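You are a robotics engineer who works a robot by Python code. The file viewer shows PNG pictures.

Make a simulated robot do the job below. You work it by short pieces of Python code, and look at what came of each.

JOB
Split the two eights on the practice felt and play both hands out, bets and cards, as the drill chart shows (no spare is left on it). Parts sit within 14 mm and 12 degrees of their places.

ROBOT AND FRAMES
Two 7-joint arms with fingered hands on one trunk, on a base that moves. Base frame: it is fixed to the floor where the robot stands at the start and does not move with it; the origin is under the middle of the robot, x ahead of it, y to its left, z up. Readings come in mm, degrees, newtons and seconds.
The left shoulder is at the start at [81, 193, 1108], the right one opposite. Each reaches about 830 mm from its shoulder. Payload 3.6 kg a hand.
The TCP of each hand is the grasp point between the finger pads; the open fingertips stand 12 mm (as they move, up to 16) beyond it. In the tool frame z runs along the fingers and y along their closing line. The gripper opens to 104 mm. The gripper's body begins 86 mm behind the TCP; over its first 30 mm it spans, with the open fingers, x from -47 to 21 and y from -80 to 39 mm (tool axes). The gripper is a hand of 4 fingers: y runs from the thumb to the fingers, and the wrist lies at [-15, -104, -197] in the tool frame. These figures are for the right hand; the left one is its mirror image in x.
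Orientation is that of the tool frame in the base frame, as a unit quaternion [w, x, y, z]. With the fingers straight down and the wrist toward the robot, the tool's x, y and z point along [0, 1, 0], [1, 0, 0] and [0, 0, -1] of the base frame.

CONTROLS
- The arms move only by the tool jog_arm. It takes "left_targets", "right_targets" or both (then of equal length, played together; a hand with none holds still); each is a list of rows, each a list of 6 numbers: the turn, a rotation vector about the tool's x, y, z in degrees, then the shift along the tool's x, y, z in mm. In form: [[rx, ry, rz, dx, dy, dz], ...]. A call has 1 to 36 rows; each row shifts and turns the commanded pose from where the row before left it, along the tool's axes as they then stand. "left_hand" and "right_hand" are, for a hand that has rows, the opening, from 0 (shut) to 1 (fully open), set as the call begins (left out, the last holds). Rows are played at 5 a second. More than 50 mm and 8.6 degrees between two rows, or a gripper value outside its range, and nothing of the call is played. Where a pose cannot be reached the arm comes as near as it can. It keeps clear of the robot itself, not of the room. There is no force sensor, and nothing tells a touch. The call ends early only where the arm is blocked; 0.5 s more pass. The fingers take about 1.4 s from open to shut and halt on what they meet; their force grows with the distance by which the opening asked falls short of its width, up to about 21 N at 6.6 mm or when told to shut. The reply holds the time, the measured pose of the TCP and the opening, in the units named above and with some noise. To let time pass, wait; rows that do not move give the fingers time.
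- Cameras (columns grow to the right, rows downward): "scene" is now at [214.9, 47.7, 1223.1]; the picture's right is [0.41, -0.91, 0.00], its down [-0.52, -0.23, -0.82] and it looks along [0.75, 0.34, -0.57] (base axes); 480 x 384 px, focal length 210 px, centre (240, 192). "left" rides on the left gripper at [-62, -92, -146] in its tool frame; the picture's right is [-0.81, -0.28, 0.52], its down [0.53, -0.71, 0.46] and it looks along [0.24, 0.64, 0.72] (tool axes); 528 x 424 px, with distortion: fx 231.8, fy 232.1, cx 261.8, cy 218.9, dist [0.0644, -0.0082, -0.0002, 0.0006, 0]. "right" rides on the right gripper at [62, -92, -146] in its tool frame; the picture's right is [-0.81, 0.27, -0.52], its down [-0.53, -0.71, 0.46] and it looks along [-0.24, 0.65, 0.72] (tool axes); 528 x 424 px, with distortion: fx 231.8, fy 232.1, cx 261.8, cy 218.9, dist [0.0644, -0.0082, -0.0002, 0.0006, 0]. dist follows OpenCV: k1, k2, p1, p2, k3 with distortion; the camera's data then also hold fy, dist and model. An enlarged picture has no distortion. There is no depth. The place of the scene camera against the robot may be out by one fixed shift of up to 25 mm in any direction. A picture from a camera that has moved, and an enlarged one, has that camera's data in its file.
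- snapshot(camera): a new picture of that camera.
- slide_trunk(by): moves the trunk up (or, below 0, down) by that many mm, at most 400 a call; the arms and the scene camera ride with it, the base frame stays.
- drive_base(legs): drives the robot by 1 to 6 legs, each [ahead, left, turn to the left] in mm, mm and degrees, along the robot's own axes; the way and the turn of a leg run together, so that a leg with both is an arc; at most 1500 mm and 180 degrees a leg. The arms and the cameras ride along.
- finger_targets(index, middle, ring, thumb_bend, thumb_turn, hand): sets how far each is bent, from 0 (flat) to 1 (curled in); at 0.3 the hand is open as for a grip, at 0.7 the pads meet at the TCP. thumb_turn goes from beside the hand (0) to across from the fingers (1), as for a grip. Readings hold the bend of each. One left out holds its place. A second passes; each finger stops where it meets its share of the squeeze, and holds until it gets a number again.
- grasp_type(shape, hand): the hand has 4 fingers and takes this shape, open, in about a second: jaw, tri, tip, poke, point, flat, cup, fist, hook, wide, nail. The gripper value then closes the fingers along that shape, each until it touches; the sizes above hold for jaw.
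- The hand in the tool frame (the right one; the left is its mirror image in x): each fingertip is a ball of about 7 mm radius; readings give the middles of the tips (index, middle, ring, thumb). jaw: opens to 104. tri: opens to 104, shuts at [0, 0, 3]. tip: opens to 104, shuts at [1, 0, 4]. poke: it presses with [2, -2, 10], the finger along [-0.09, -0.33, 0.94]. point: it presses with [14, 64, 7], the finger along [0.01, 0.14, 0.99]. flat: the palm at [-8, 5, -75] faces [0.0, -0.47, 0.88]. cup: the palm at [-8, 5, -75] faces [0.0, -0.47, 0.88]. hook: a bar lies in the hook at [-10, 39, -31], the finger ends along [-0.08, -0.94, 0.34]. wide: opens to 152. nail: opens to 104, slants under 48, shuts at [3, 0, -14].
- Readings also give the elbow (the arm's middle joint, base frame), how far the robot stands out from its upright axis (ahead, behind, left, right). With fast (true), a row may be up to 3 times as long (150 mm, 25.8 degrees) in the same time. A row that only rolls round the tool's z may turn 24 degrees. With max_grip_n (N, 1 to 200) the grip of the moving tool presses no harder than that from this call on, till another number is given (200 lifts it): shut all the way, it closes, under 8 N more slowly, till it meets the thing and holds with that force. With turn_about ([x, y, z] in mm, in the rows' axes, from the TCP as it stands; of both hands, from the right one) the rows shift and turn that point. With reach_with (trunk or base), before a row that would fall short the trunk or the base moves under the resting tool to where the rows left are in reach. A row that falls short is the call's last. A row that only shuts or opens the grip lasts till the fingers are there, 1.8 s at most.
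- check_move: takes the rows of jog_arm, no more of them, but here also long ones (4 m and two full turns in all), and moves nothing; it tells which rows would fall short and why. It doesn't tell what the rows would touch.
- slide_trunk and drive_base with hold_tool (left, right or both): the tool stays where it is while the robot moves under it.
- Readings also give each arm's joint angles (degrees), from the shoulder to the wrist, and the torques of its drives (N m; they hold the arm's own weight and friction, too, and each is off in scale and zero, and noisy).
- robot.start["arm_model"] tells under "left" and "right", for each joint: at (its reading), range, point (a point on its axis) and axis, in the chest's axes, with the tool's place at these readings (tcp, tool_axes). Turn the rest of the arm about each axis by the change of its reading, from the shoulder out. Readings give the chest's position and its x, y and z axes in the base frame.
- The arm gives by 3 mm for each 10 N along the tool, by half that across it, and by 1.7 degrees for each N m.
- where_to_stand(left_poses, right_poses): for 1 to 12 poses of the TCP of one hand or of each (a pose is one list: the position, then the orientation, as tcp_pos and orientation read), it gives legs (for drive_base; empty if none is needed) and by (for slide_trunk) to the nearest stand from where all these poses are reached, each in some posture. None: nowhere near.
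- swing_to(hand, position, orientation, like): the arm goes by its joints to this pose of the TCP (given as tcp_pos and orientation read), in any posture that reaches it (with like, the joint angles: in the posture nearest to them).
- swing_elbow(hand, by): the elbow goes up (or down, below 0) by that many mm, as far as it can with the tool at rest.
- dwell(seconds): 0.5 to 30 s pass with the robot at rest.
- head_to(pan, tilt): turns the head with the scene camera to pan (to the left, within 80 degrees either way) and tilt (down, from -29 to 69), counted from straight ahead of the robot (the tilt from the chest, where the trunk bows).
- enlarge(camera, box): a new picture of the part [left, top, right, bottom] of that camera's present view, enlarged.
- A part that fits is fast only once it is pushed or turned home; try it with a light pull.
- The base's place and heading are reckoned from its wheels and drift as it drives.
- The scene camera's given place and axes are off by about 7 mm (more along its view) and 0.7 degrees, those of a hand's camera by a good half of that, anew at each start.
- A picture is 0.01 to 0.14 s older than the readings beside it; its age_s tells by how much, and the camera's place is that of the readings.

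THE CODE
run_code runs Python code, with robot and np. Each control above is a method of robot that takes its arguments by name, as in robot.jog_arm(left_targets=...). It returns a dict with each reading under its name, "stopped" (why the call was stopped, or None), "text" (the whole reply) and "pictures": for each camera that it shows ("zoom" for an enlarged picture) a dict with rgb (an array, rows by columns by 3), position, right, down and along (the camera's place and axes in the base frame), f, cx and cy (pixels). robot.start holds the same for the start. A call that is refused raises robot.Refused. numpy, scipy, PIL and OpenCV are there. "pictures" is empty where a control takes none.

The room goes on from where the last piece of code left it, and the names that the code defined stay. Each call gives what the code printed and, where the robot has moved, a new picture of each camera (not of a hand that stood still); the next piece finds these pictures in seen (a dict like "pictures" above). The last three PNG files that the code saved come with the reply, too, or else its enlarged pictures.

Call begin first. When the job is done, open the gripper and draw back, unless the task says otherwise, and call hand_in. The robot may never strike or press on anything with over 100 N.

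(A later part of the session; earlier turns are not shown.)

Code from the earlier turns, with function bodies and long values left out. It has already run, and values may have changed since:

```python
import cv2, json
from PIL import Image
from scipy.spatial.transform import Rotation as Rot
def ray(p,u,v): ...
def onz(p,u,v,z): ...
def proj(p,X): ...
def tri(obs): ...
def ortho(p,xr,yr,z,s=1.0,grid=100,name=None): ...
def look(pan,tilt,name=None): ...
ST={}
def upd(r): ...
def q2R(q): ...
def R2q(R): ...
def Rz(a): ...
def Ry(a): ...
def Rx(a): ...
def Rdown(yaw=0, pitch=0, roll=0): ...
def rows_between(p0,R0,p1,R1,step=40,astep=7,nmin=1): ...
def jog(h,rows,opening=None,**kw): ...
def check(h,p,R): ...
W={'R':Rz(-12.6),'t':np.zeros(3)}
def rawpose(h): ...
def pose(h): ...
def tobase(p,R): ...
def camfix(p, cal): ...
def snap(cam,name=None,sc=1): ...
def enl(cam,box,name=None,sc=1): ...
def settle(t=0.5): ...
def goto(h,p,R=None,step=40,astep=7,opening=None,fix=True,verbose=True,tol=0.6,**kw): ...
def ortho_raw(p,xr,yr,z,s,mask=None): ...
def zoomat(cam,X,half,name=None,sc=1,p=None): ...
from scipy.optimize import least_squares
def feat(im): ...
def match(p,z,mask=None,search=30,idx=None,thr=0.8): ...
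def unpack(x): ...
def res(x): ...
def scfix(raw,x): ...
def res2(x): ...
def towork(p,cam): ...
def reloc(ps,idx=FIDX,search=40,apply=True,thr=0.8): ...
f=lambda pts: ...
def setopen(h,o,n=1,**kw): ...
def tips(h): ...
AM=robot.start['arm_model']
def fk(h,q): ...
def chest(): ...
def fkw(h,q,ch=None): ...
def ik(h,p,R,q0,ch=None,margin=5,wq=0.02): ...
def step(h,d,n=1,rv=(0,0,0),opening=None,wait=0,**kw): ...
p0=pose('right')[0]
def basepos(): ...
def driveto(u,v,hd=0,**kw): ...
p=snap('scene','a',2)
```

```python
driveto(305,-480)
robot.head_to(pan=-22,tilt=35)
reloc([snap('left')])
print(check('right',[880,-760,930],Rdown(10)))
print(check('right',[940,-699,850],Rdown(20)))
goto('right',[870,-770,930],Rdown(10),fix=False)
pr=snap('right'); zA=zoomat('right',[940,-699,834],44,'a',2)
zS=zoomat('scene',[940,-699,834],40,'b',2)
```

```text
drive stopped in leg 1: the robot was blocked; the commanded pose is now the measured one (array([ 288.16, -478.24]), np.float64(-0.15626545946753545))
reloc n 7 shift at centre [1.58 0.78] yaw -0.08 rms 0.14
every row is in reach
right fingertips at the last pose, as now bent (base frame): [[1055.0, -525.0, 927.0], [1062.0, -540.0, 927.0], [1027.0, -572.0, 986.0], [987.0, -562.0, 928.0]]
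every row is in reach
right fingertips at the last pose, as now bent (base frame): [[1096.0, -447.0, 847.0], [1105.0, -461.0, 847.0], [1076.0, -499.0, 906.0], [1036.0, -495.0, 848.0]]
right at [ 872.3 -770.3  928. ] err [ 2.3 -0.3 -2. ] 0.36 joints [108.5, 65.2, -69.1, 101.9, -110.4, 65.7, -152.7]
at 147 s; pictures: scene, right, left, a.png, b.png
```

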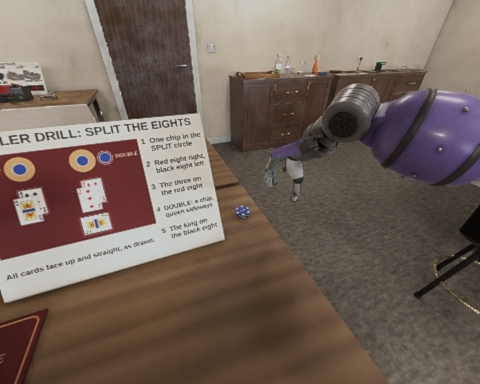

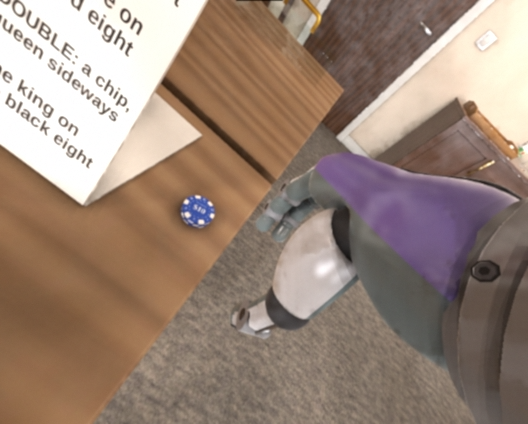

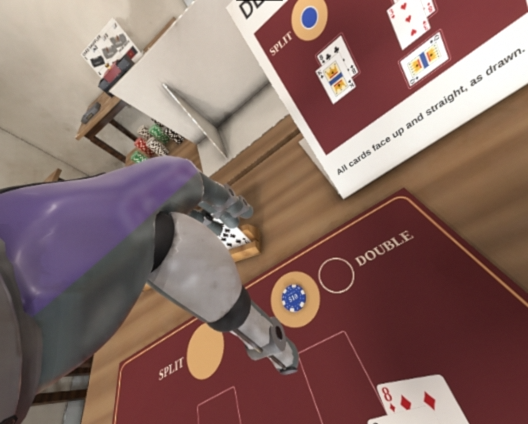

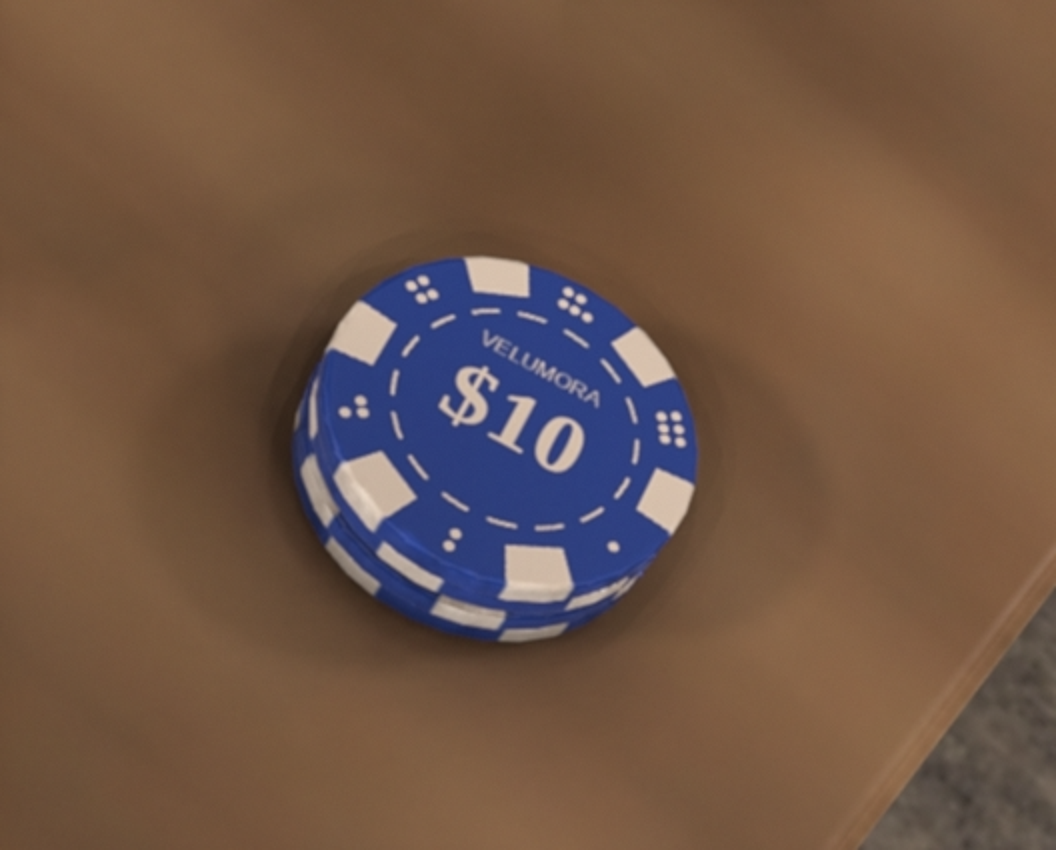

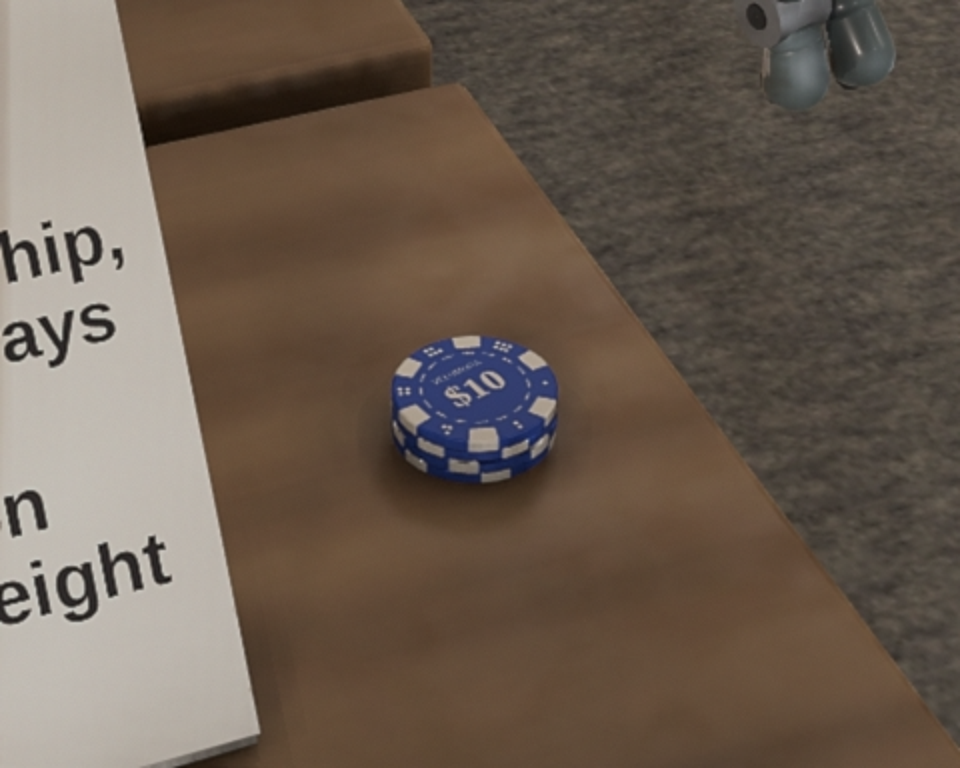

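```python
driveto(266,-480)
reloc([snap('left')])
def chipviews(C,poses):
    out=[]
    for p,R in poses:
        goto('right',p,R,fix=False,verbose=False)
        out.append(zoomat('right',C,44))
    return out
cv_=chipviews([940,-699,834],[([870,-770,930],Rdown(10)),([900,-750,890],Rdown(20,-15)),([850,-730,880],Rdown(0,10)),([905,-725,870],Rdown(20,0))])
Image.fromarray(np.vstack([np.hstack([v['rgb'] for v in cv_[:2]]),np.hstack([v['rgb'] for v in cv_[2:]])])).save('a.png')
print(ST['right_joint angles'])
```

```text
drive None (array([ 267.23, -484.67]), np.float64(0.26739123483749516))
reloc n 7 shift at centre [ 0.26 -0.95] yaw 0.02 rms 0.19
[110.8, 53.4, -81.5, 86.5, -106.2, 53.0, -163.6]
at 155 s; pictures: scene, right, left, a.png
```

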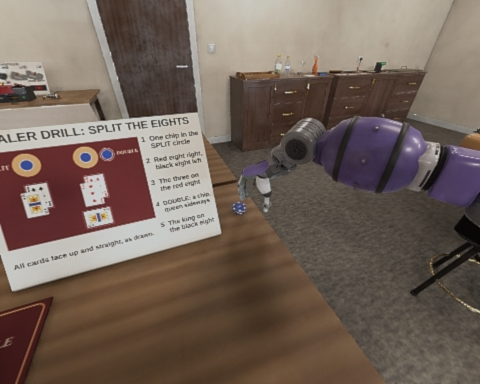

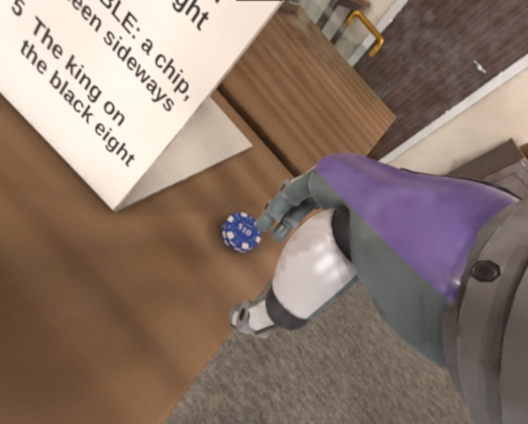

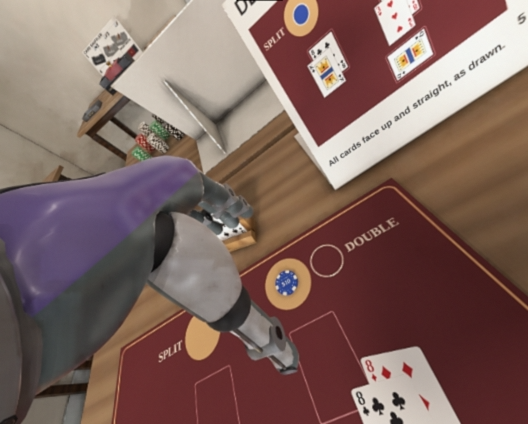

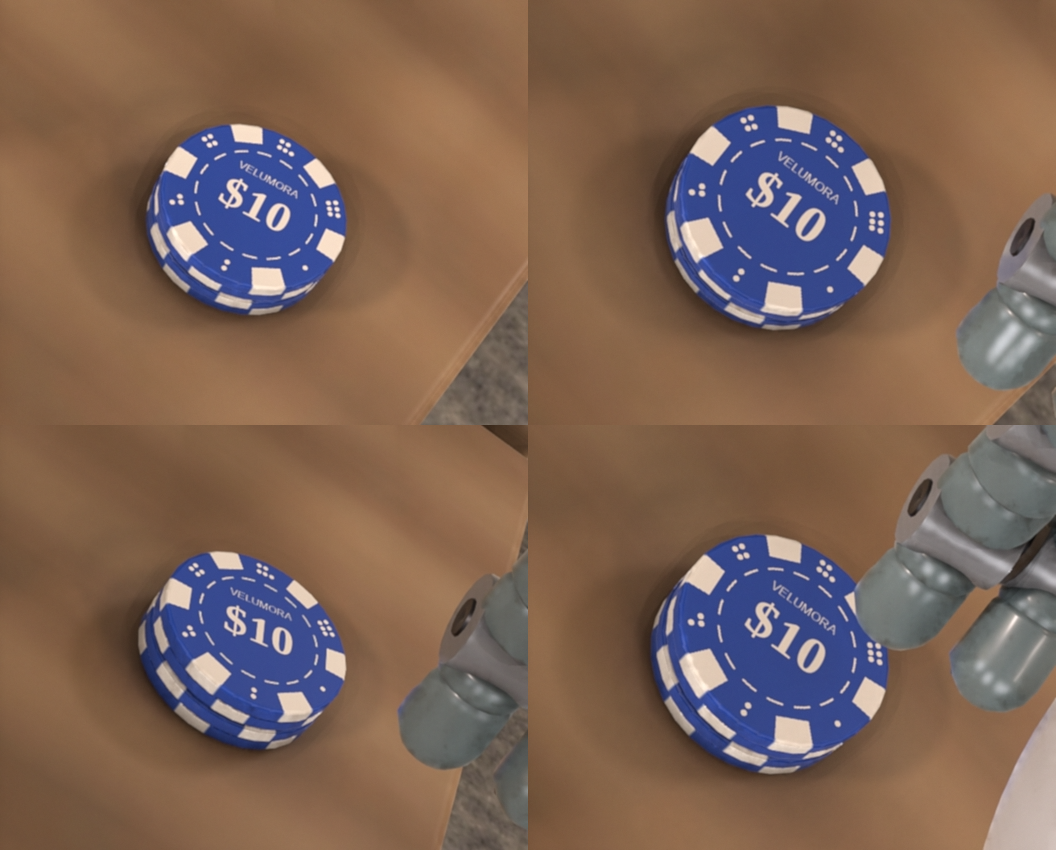

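```python
from scipy.ndimage import map_coordinates, gaussian_filter
def gray(p,s=1.0): return gaussian_filter(p['rgb'][...,0].astype(float),s)
# template points on a disc
g=np.arange(-18,18.01,0.25); GX,GY=np.meshgrid(g,g,indexing='ij'); mk=(GX**2+GY**2)<17.8**2
TP=np.stack([GX[mk],GY[mk]],-1)
def samp(p,G,c,a,pts=None):
    pts=TP if pts is None else pts
    P=np.c_[pts@Rz(a)[:2,:2].T+c[:2],np.full(len(pts),c[2])]
    uv=proj(p,P)-0.5
    return map_coordinates(G,[uv[:,1],uv[:,0]],order=1,mode='nearest')
def nrm(v): return (v-v.mean())/v.std()
# centre in view 1 by 180-degree symmetry of the edge spots and dashes
v=cv_[1]; G=gray(v,1.5); c0=onz(v,255,208,835)
ring=TP[np.hypot(*TP.T)>11]
s=least_squares(lambda x:nrm(samp(v,G,np.r_[x,835],0,ring))-nrm(samp(v,G,np.r_[x,835],180,ring)),c0[:2],loss='soft_l1',diff_step=1e-4)
c1=np.r_[s.x,835];print(c1)
TV={sg:nrm(samp(v,gray(v,sg),c1,0)) for sg in(1,4)}
def fitchip(p,c,a=0,sel=None,fixz=False):
    x=np.r_[c,a]; sel=np.ones(len(TP),bool) if sel is None else sel
    o=np.array(p['position']); scale=(p['f']/np.linalg.norm(c-o))/(v_f)
    for sg in(4,1):
        G=gray(p,max(0.7,sg*scale)); T=nrm(TV[sg][sel])
        f=lambda d:np.r_[nrm(samp(p,G,(x+d)[:3],(x+d)[3],TP[sel]))-T,(d[2]*1000 if fixz else 0)]
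        s=least_squares(f,np.zeros(4),loss='soft_l1',f_scale=0.3,diff_step=None,x_scale=[1,1,2,2],jac=lambda d:np.stack([(f(d+e)-f(d-e))/0.1 for e in np.eye(4)*0.05],-1),max_nfev=40)
        x=x+s.x
    return x,float(np.median(abs(s.fun)))
v_f=v['f']/np.linalg.norm(c1-v['position'])
ob=[]
for p,uv in zip(cv_,[(256,206),(255,208),(259,206),(256,215)]):
    x,e=fitchip(p,onz(p,*uv,835));print(x,e); ob.append((p,*proj(p,x[:3])[0]))
print(tri(ob))
zS=zoomat('scene',[940,-699,834],40); x,e=fitchip(zS,np.array([940,-699,835.]),fixz=True); print('scene',x,e); print(tri(ob+[(zS,*proj(zS,x[:3])[0])]))
im,_=ortho_raw(v,(c1[0]-30,c1[0]+30),(c1[1]-30,c1[1]+30),835,12); cv2.circle(im,(360,360),int(19.5*12),(255,0,0),1); Image.fromarray(im).save('a.png')
```

```text
[ 939.83 -698.17  835.  ]
[ 941.38 -697.5   834.43    0.01] 0.02455400781901329
[ 939.83 -698.17  835.     -0.  ] 0.00011973668180681463
[ 941.05 -698.21  834.73   -0.02] 0.041511386823186
[ 940.03 -698.46  833.66   -0.06] 0.0188543129251057
(array([ 939.39, -698.11,  835.93]), [0.9, 0.1, 0.2, 1.0])
scene [ 939.06 -697.75  835.      0.04] 0.13179988310769747
(array([ 940.05, -698.07,  834.85]), [1.0, 0.2, 0.6, 0.9, 0.5])
at 155 s; pictures: a.png
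```

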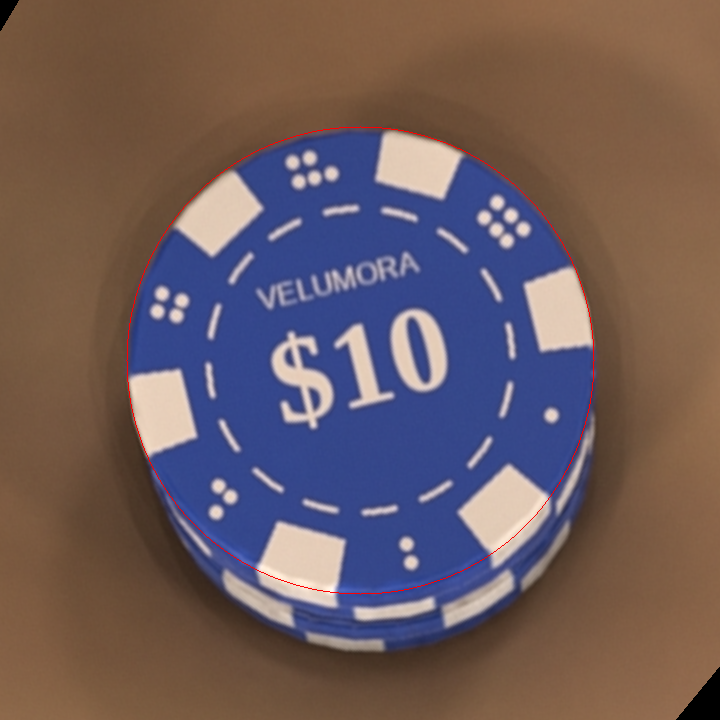

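```python
C=np.array([940.1,-698.1,835.0]); RC=Rdown(5,1)
goto('right',[C[0]-0.7,C[1],870],RC,fix=False,opening=0.47)
goto('right',[C[0]-0.7,C[1],850],RC,step=10)
def drawtips(p,h,r=7.2,im=None,which=(0,1,3)):
    im=p['rgb'].copy() if im is None else im
    for k in which:
        t=tips(h)[k]
        d=t-p['position']; d/=np.linalg.norm(d); a=np.cross(d,[0,0,1.]); a/=np.linalg.norm(a); b=np.cross(d,a)
        th=np.linspace(0,2*np.pi,40); uv=proj(p,t+r*(np.outer(np.cos(th),a)+np.outer(np.sin(th),b)))-0.5
        cv2.polylines(im,[(uv*16).astype(np.int32)],True,(255,255,0),1,cv2.LINE_AA,4)
    return im
def save(im,name,sc=1):
    im=Image.fromarray(im); im.resize((int(im.width*sc),int(im.height*sc)),Image.BICUBIC).save(name+'.png')
zA=zoomat('right',C+[0,0,5],60); zS=zoomat('scene',C+[0,0,8],30)
save(drawtips(zA,'right'),'a',2); save(drawtips(zS,'right'),'b',2); print(tips('right'),ST['right_opening'])
```

```text
right at [ 940.15 -697.07  870.5 ] err [0.75 1.03 0.5 ] 0.24 joints [112.1, 44.1, -82.7, 81.2, -119.4, 57.8, -141.9]
 pre-fix err [-0.56  1.12 -2.6 ] 0.24
right at [ 938.8  -700.76  851.3 ] err [-0.6  -2.66  1.3 ] 0.52 joints [111.1, 44.3, -84.9, 81.2, -121.2, 55.1, -139.7]
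[[ 969.64 -690.39  847.8 ]
 [ 970.78 -706.55  848.08]
 [ 932.37 -726.1   906.94]
 [ 906.78 -703.25  847.34]] 48.8
at 159 s; pictures: scene, right, a.png, b.png
```

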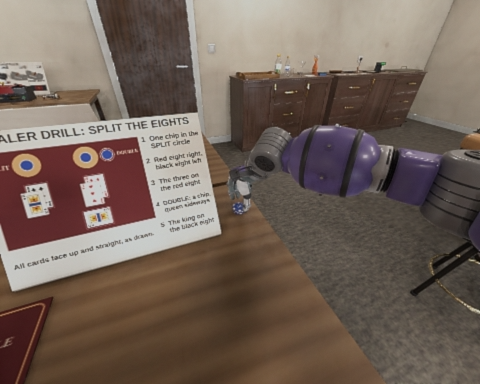

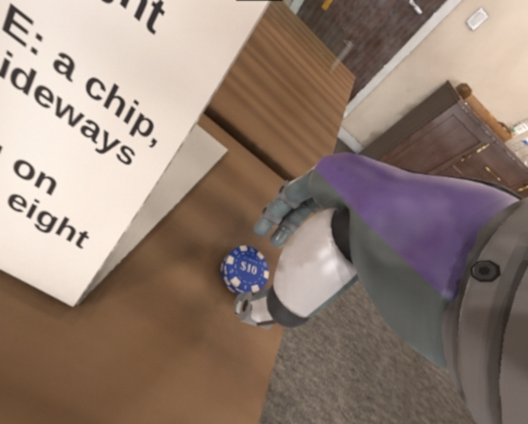

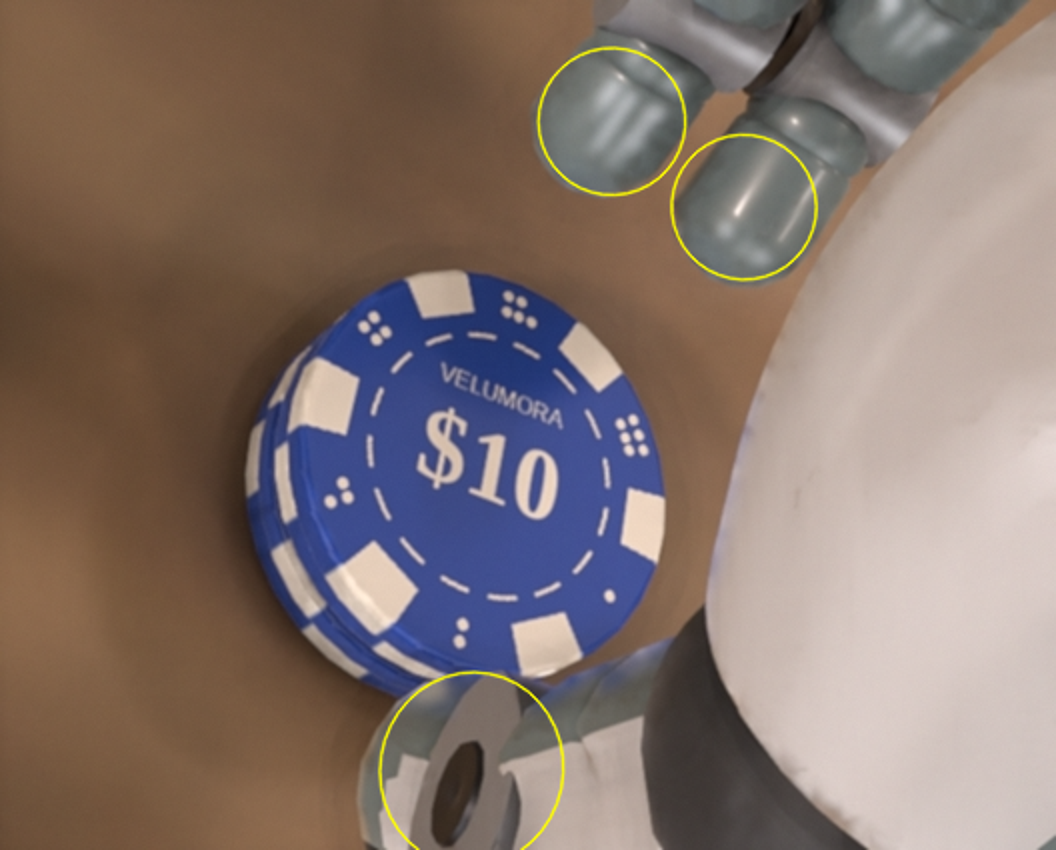

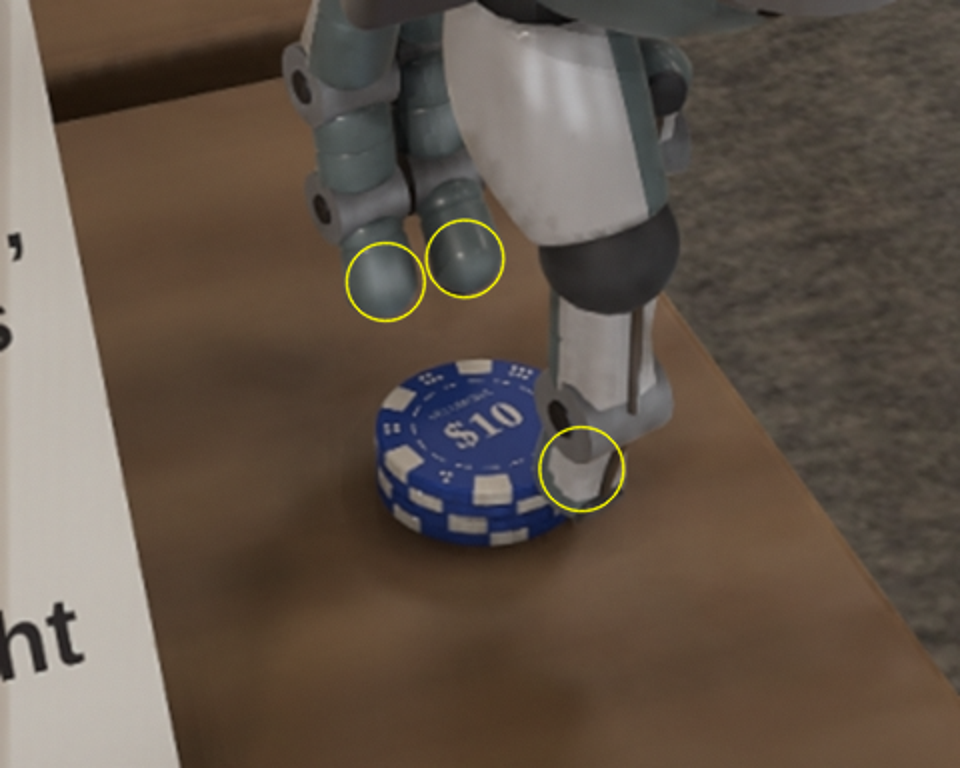

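```python
def chip_in_tool(C,a=0,h='right',show=None):
    settle()
    z=zoomat(h,C,50); p,R=pose(h)
    x,e=fitchip(z,np.array(C,float),a)
    ct=R.T@(x[:3]-p)
    if show: save(drawtips(z,h),show,2)
    return ct,x,e,R.T@(z['raw']['position']-p)
def servo_chip(C,target,a=0,n=8,gain=0.6,tol=(0.9,0.9,0.45)):
    for i in range(n):
        ct,x,e,cm=chip_in_tool(C,a)
        d=ct-np.array(target); print('chip in tool',ct,'world',x,'fit',round(e,3),cm)
        if e>0.3: print('bad fit'); return None
        if (abs(d)<tol).all(): return ct
        d=np.where(abs(d)<np.array(tol)*0.6,0,d)
        jog('right',[[0,0,0]+[float(v) for v in gain*d/2]]*2)
    return None
servo_chip(C,[0,0.7,10],tol=(1,1,1.5))
servo_chip(C,[0,0.7,5.1])
zA=zoomat('right',C+[0,0,5],60); zS=zoomat('scene',C+[0,0,8],30)
save(drawtips(zA,'right'),'a',2); save(drawtips(zS,'right'),'b',2); print(tips('right'),ST['right_opening'],ST['right_fingertips'])
```

```text
chip in tool [ 2.39 -0.19 16.97] world [ 938.74 -698.33  834.22   -0.03] fit 0.147 [  63.68  -93.04 -146.55]
chip in tool [-2.18  0.45 10.76] world [ 939.97 -698.99  834.77    0.  ] fit 0.112 [  60.77  -92.78 -147.53]
chip in tool [ 1.23  1.33 11.37] world [ 939.88 -698.14  834.96    0.01] fit 0.121 [  62.77  -92.47 -147.04]
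chip in tool [-1.48  1.58  9.84] world [ 940.91 -698.69  835.01   -0.04] fit 0.114 [  61.13  -91.61 -147.71]
chip in tool [0.49 0.2  9.94] world [ 940.12 -698.96  834.87   -0.01] fit 0.112 [  61.72  -92.47 -147.73]
chip in tool [0.49 0.18 9.93] world [ 940.1  -698.96  834.87   -0.01] fit 0.112 [  61.72  -92.47 -147.73]
chip in tool [ 1.   -1.43 10.03] world [ 940.21 -698.07  833.33   -0.02] fit 0.11 [  62.21  -92.39 -145.03]
chip in tool [ 1.58 -0.36  4.57] world [ 939.73 -697.99  834.32   -0.09] fit 0.123 [  63.9   -92.75 -146.85]
chip in tool [-0.02  1.43  6.37] world [ 939.32 -699.01  834.17   -0.03] fit 0.126 [  62.46  -92.18 -146.03]
chip in tool [-0.26  0.34  6.31] world [ 940.07 -698.11  834.2    -0.03] fit 0.128 [  62.45  -92.82 -145.44]
chip in tool [-0.27  1.62  5.04] world [ 940.06 -698.13  834.31   -0.03] fit 0.127 [  61.99  -91.69 -146.31]
chip in tool [0.17 0.98 4.02] world [ 940.09 -698.12  834.2    -0.03] fit 0.128 [  62.52  -92.34 -147.33]
chip in tool [-1.28  0.67  6.78] world [ 939.76 -697.39  832.34   -0.02] fit 0.127 [  61.64  -92.56 -145.53]
[[ 970.26 -687.66  834.9 ]
 [ 971.4  -703.82  835.18]
 [ 932.99 -723.37  894.04]
 [ 907.4  -700.51  834.44]] 48.8 [[7.8, 31.5, 4.2], [-8.4, 31.3, 4.0], [-25.0, -7.2, -55.7], [0.2, -32.2, 3.2]]
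at 173 s; pictures: scene, right, a.png, b.png
```

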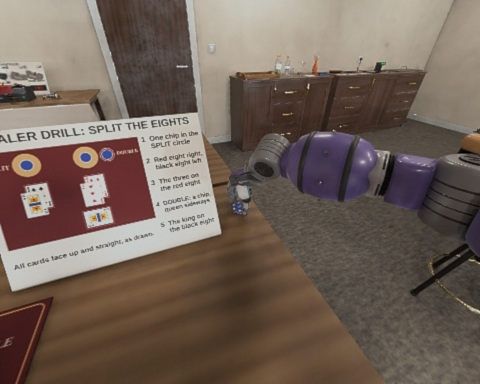

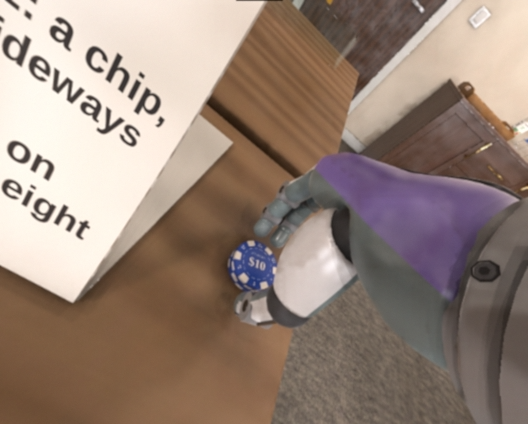

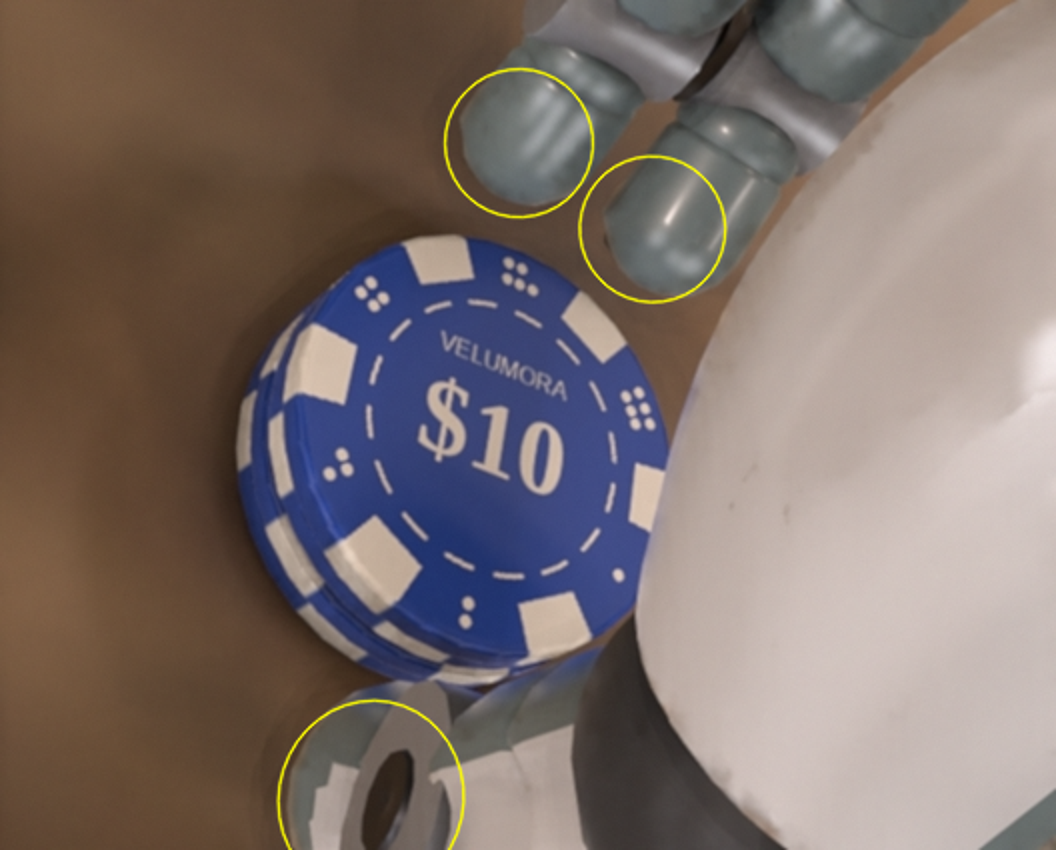

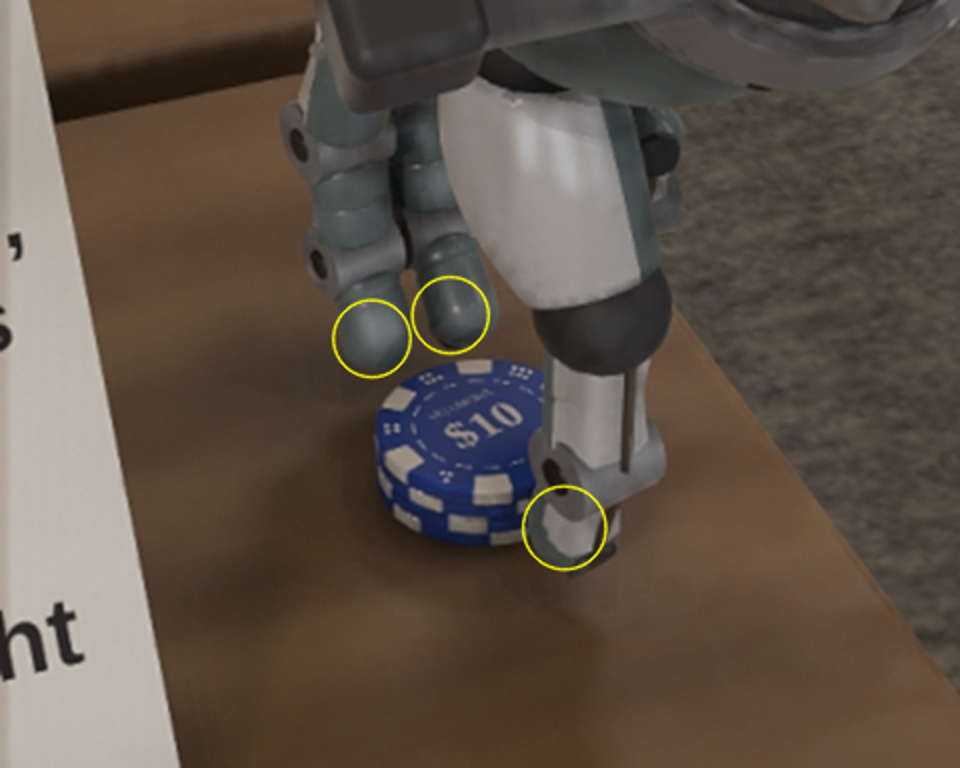

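```python
step('right',[0,0,12],2)
MS={'left':[],'right':[]}; TS=[]
for i in range(30):
    d=2.0*(-1)**i
    r=upd(robot.jog_arm(right_targets=[[0,0,0,d,0,0]],left_targets=[[0,0,0,d,0,0]])); settle()
    for h in MS:
        q=snap(h)['raw']; p,R=pose(h)
        MS[h].append((R.T@(q['position']-p),R.T@np.array([q['right'],q['down'],q['along']]).T))
    TS.append(ST['right_fingertips'])
MOUNT={}
for h in MS:
    P=np.array([m[0] for m in MS[h]]); Rr=Rot.from_matrix(np.array([m[1] for m in MS[h]])); Rm=Rr.mean()
    MOUNT[h]=(P.mean(0),Rm.as_matrix()); print(h,P.mean(0),P.std(0),np.degrees((Rm.inv()*Rr).as_rotvec()).std(0)); print(Rm.as_matrix().T.round(4).tolist())
print(np.mean(TS,0),np.std(TS,0))
```

```text
left [ -62.38  -92.24 -146.33] [0.85 0.66 0.8 ] [0.05 0.05 0.05]
[[-0.8092, -0.2757, 0.5188], [0.5345, -0.7119, 0.4555], [0.2438, 0.6459, 0.7234]]
right [  62.48  -92.31 -146.67] [0.68 0.62 0.86] [0.06 0.05 0.05]
[[-0.8104, 0.2762, -0.5167], [-0.5332, -0.7132, 0.4549], [-0.2429, 0.6442, 0.7253]]
[[  7.8  31.5   4.2]
 [ -8.4  31.3   4. ]
 [-25.   -7.2 -55.7]
 [  0.2 -32.2   3.2]] [[0. 0. 0.]
 [0. 0. 0.]
 [0. 0. 0.]
 [0. 0. 0.]]
at 205 s; pictures: scene, right
```

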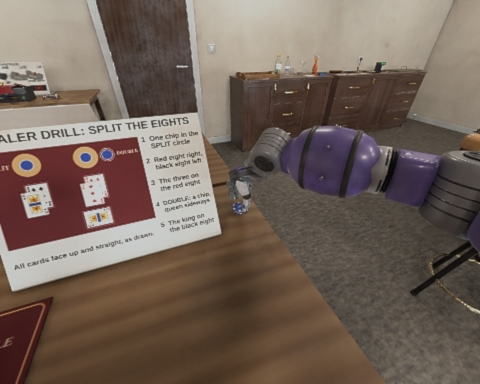

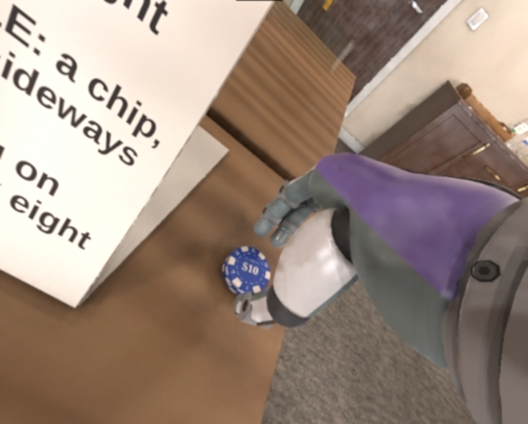

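```python
MOUNT['right']=(np.array([62.43,-92.28,-146.5]),MOUNT['right'][1]); MOUNT['left']=(np.array([-62.43,-92.28,-146.5]),MOUNT['left'][1])
def toolfromcam(pic):
    q=pic['raw']; mp,mR_=MOUNT[pic['cam']]
    R=np.array([q['right'],q['down'],q['along']]).T@mR_.T
    return q['position']-R@mp,R
def drawtips(p,h,r=7.2,im=None,which=(0,1,3)):
    im=p['rgb'].copy() if im is None else im
    pp,R=toolfromcam(p) if p['cam']==h else pose(h)
    for k in which:
        t=R@np.array(ST[h+'_fingertips'][k])+pp
        d=t-p['position']; d/=np.linalg.norm(d); a=np.cross(d,[0,0,1.]); a/=np.linalg.norm(a); b=np.cross(d,a)
        th=np.linspace(0,2*np.pi,40); uv=proj(p,t+r*(np.outer(np.cos(th),a)+np.outer(np.sin(th),b)))-0.5
        cv2.polylines(im,[(uv*16).astype(np.int32)],True,(255,255,0),1,cv2.LINE_AA,4)
    return im
def chip_in_tool(C,a=0,h='right',show=None):
    settle()
    z=zoomat(h,C,50); p,R=toolfromcam(z)
    x,e=fitchip(z,np.array(C,float),a)
    ct=R.T@(x[:3]-p)
    if show: save(drawtips(z,h),show,2)
    return ct,x,e,''
servo_chip(C,[0,0.7,9],tol=(1,1,1.5))
servo_chip(C,[0,0.7,5.2],tol=(0.8,0.8,0.4))
zA=zoomat('right',C+[0,0,5],60); zS=zoomat('scene',C+[0,0,8],30)
save(drawtips(zA,'right'),'a',2); save(drawtips(zS,'right'),'b',2); print(tips('right'),ST['right_opening'],ST['right_fingertips'])
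```

```text
chip in tool [ 0.23  0.49 16.34] world [ 940.57 -698.04  834.02    0.09] fit 0.137 
chip in tool [-0.31  1.14 11.9 ] world [ 940.35 -697.02  835.06    0.02] fit 0.114 
chip in tool [-0.3   1.17  9.87] world [ 940.45 -698.36  834.17   -0.11] fit 0.119 
chip in tool [-0.29  1.15  9.9 ] world [ 940.45 -698.35  834.13   -0.11] fit 0.117 
chip in tool [0.03 0.37 6.53] world [ 939.56 -697.6   833.37    0.07] fit 0.121 
chip in tool [0.09 0.32 5.42] world [ 940.88 -697.51  835.22   -0.01] fit 0.122 
[[ 970.13 -688.25  835.9 ]
 [ 971.26 -704.41  836.18]
 [ 932.86 -723.96  895.04]
 [ 907.27 -701.1   835.44]] 48.8 [[7.8, 31.5, 4.2], [-8.4, 31.3, 4.0], [-25.0, -7.2, -55.7], [0.2, -32.2, 3.2]]
at 211 s; pictures: scene, right, a.png, b.png
```

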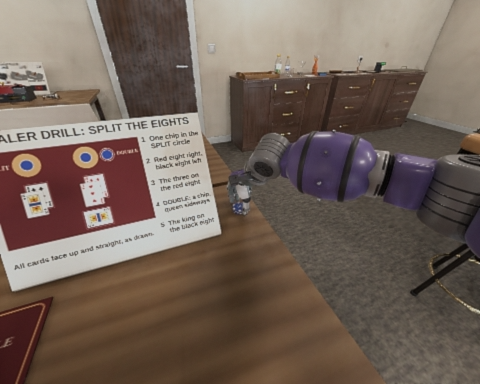

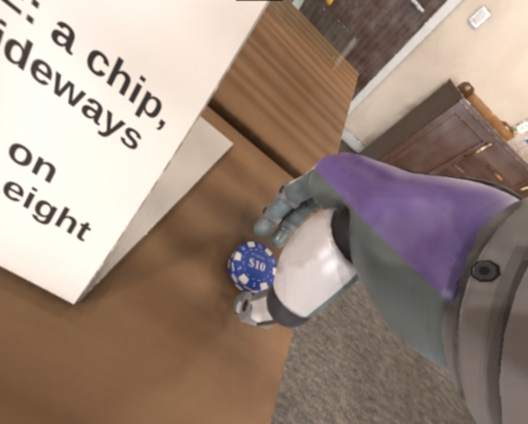

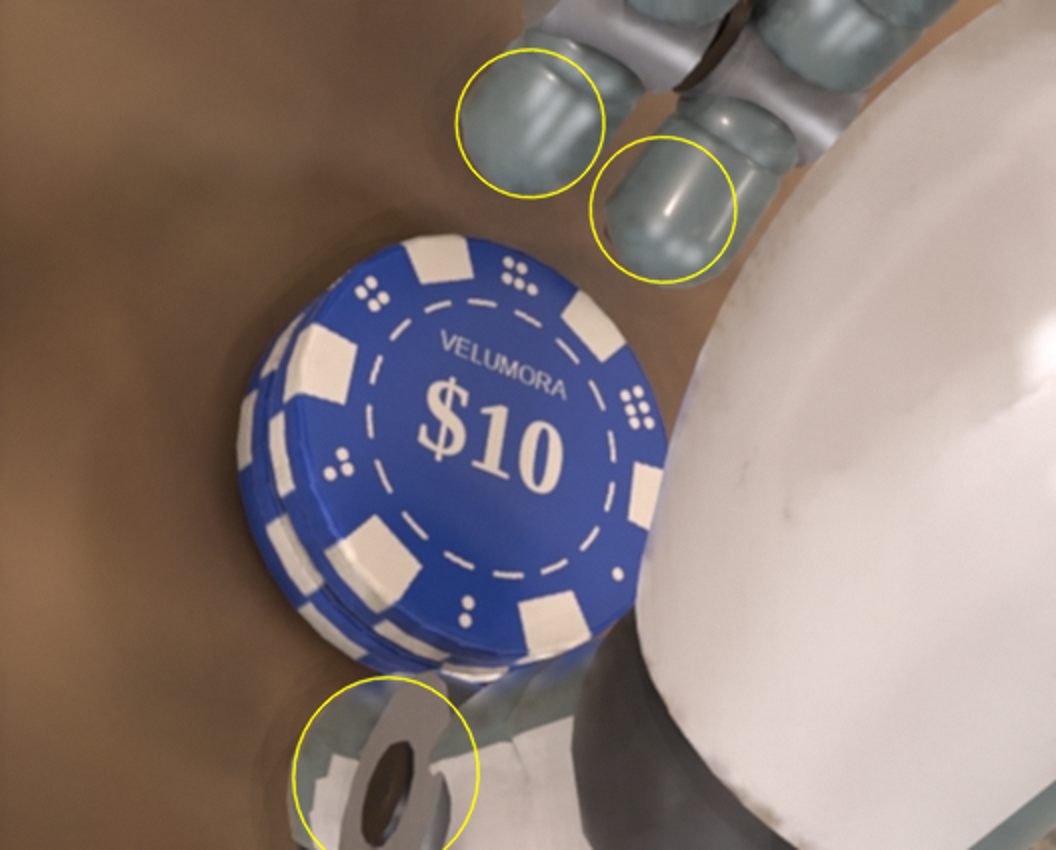

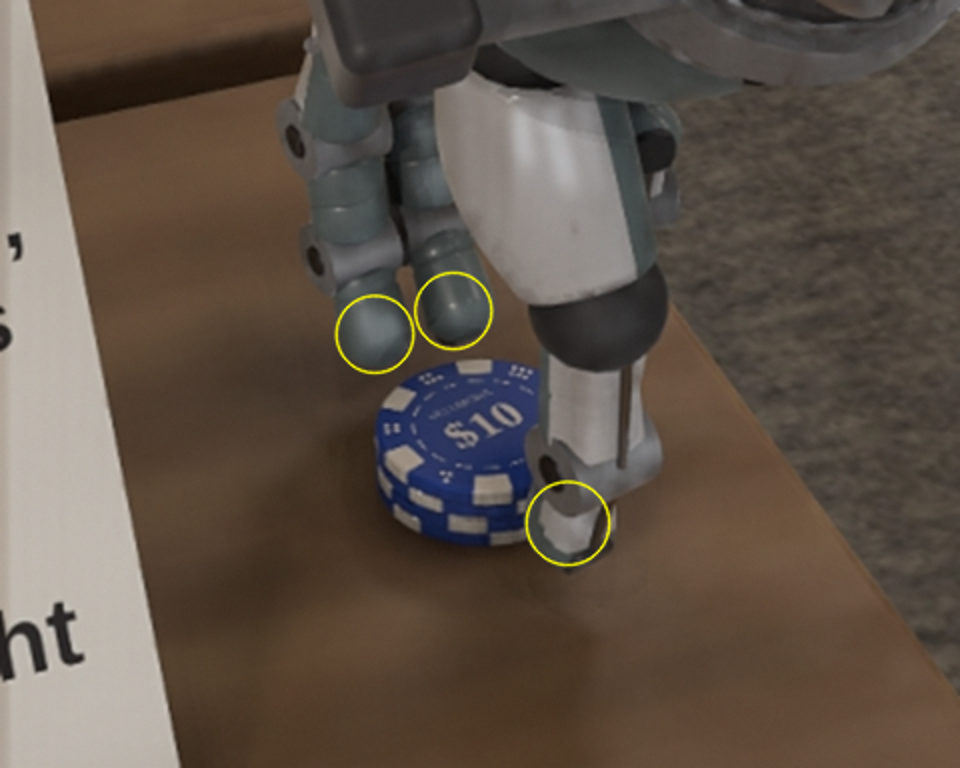

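```python
r=setopen('right',0.3,max_grip_n=3); settle(1.0)
print(ST['right_opening'],ST['right_fingertips'],r['stopped'])
print(chip_in_tool(C))
z0=zoomat('scene',C+[0,0,8],25)
step('right',[0,0,10],4); settle()
print(ST['right_opening'],ST['right_fingertips'])
zA=zoomat('right',C+[0,0,5],60); zS=zoomat('scene',C+[0,0,8],25)
save(zA['rgb'],'a',2); save(np.hstack([z0['rgb'],zS['rgb']]),'b',1.5)
```

```text
31.6 [[8.0, 22.7, 3.7], [-8.8, 22.8, 2.6], [-24.2, -6.2, -59.7], [0.1, -22.6, 3.2]] None
(array([-0.05, -0.2 ,  6.65]), array([ 939.54, -698.44,  833.69,    0.12]), 0.23541801111979954, '')
32.0 [[8.0, 22.7, 3.7], [-8.7, 22.1, 3.7], [-25.5, -7.2, -55.5], [-0.2, -22.6, 3.0]]
at 216 s; pictures: scene, right, a.png, b.png
```

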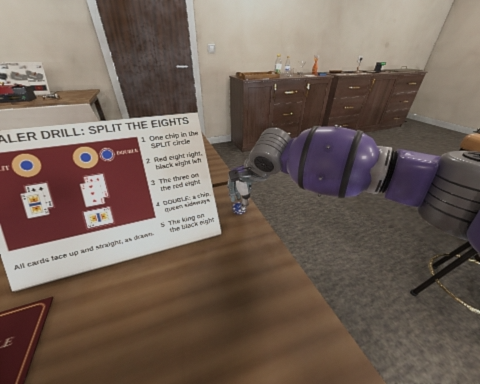

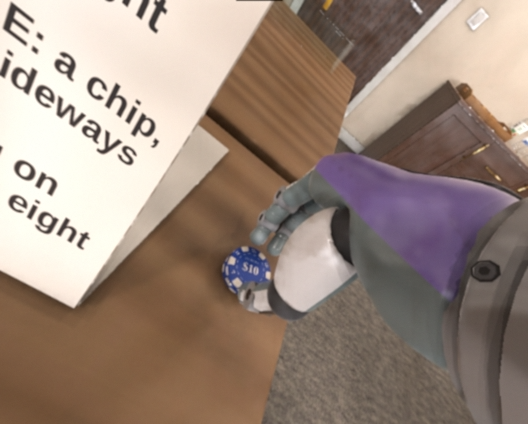

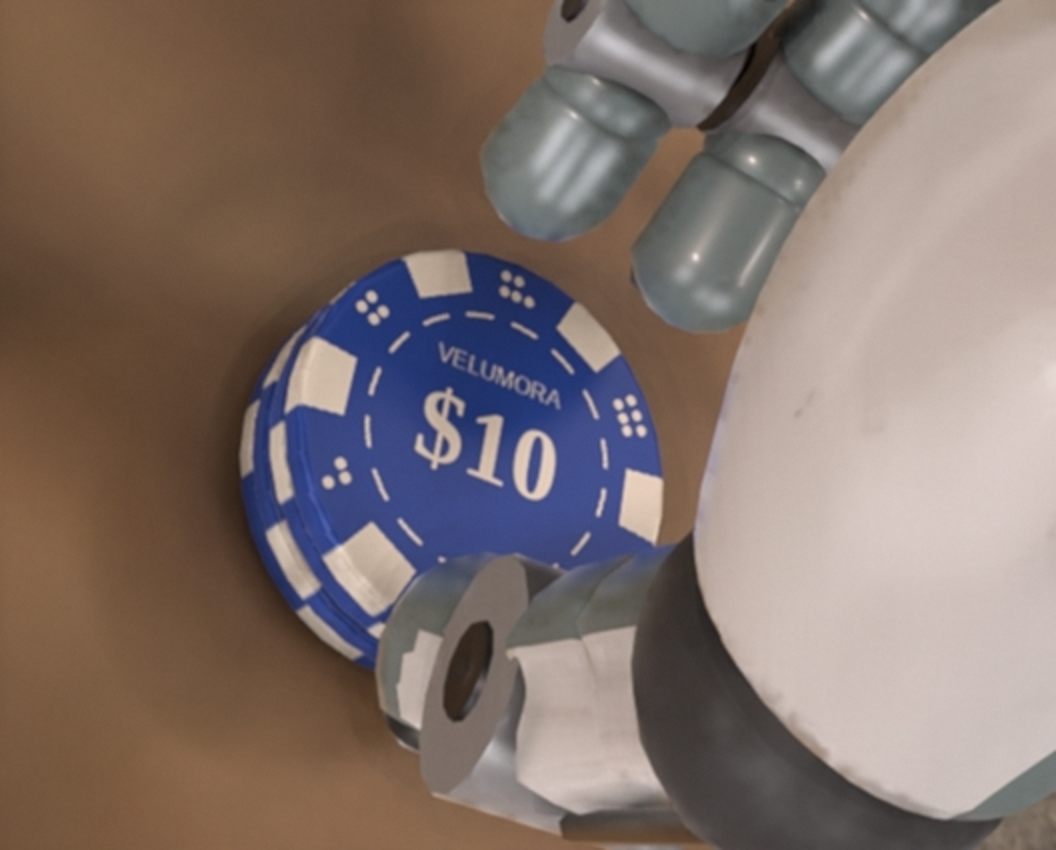

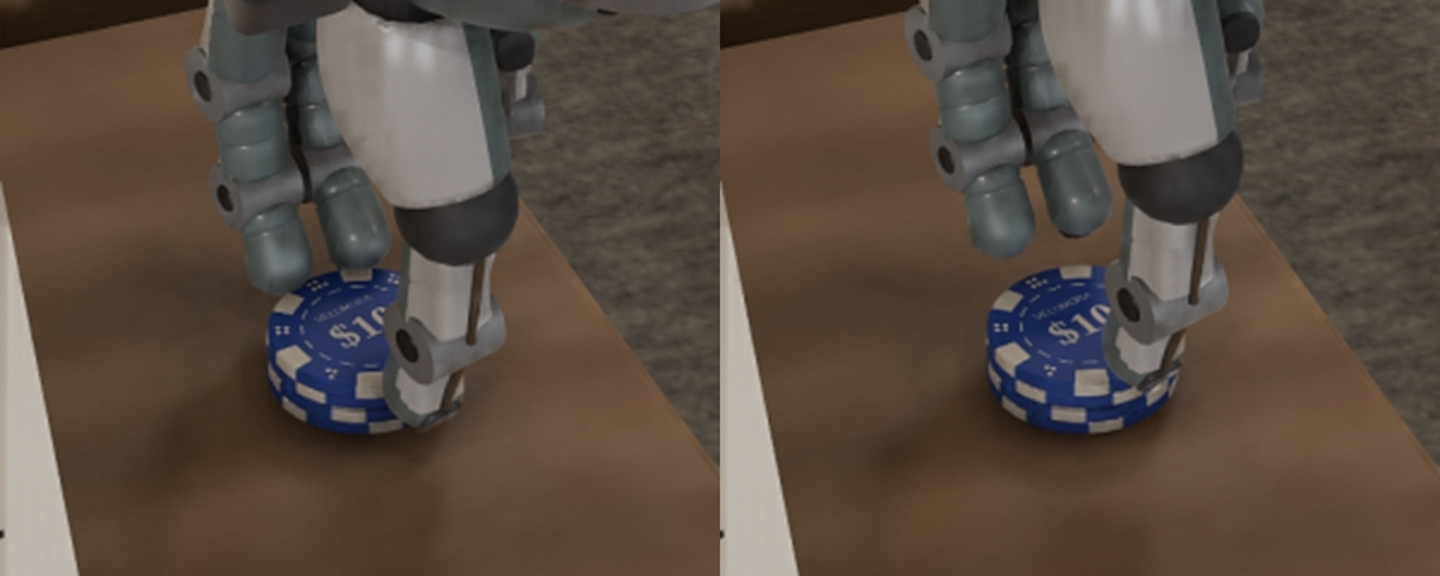

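```python
def trypinch(C,zt,a=0,force=3,close=0.3,op=0.47):
    setopen('right',op); settle()
    if servo_chip(C,[0,0.7,zt+4],a=a,tol=(1,1,1.5)) is None: return
    if servo_chip(C,[0,0.7,zt],a=a,tol=(0.8,0.8,0.35),n=12) is None: return
    r=setopen('right',close,max_grip_n=force); settle(1.0)
    print('closed',ST['right_opening'],ST['right_fingertips'],r['stopped'])
    print(chip_in_tool(C,a))
    z0=zoomat('scene',C+[0,0,8],25); z1=zoomat('right',C+[0,0,5],60); i1=drawtips(z1,'right')
    step('right',[0,0,10],4); settle()
    print('lifted',ST['right_opening'],ST['right_fingertips'])
    zA=zoomat('right',C+[0,0,5],60); zS=zoomat('scene',C+[0,0,8],25)
    save(np.hstack([i1,zA['rgb']]),'a',1.4); save(np.hstack([z0['rgb'],zS['rgb']]),'b',1.5)
trypinch(C,3.8)
```

```text
chip in tool [ 0.13  0.25 15.74] world [ 939.97 -697.42  834.6    -0.27] fit 0.125 
chip in tool [-0.94  0.5  10.93] world [ 940.39 -698.15  834.83   -0.17] fit 0.111 
chip in tool [0.52 1.22 9.99] world [ 940.41 -697.7   833.91   -0.19] fit 0.115 
chip in tool [0.48 1.3  7.62] world [ 939.91 -697.98  833.96   -0.15] fit 0.123 
chip in tool [0.5  1.29 7.7 ] world [ 939.88 -698.06  833.99   -0.16] fit 0.123 
chip in tool [0.55 1.28 5.12] world [ 939.74 -697.79  834.53   -0.23] fit 0.124 
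chip in tool [-0.39  0.84  5.32] world [ 940.68 -698.23  834.46   -0.17] fit 0.127 
chip in tool [-0.9  -0.46  4.3 ] world [ 939.43 -698.38  834.17   -0.19] fit 0.13 
chip in tool [ 0.57 -0.55  4.  ] world [ 941.09 -698.94  835.05   -0.28] fit 0.129 
chip in tool [0.15 0.45 4.08] world [ 940.2  -698.25  833.86   -0.12] fit 0.127 
closed 34.3 [[8.0, 22.5, 4.0], [-9.5, 23.3, 2.9], [-25.1, -6.1, -59.8], [0.1, -26.2, 3.1]] None
(array([-0.19, -0.98,  4.39]), array([ 938.86, -698.6 ,  833.83,    0.07]), 0.20046674648833718, '')
lifted 32.7 [[8.1, 20.6, 4.0], [-8.7, 22.6, 4.1], [-24.9, -7.0, -56.8], [-0.3, -24.3, 2.2]]
at 232 s; pictures: scene, a.png, b.png
```

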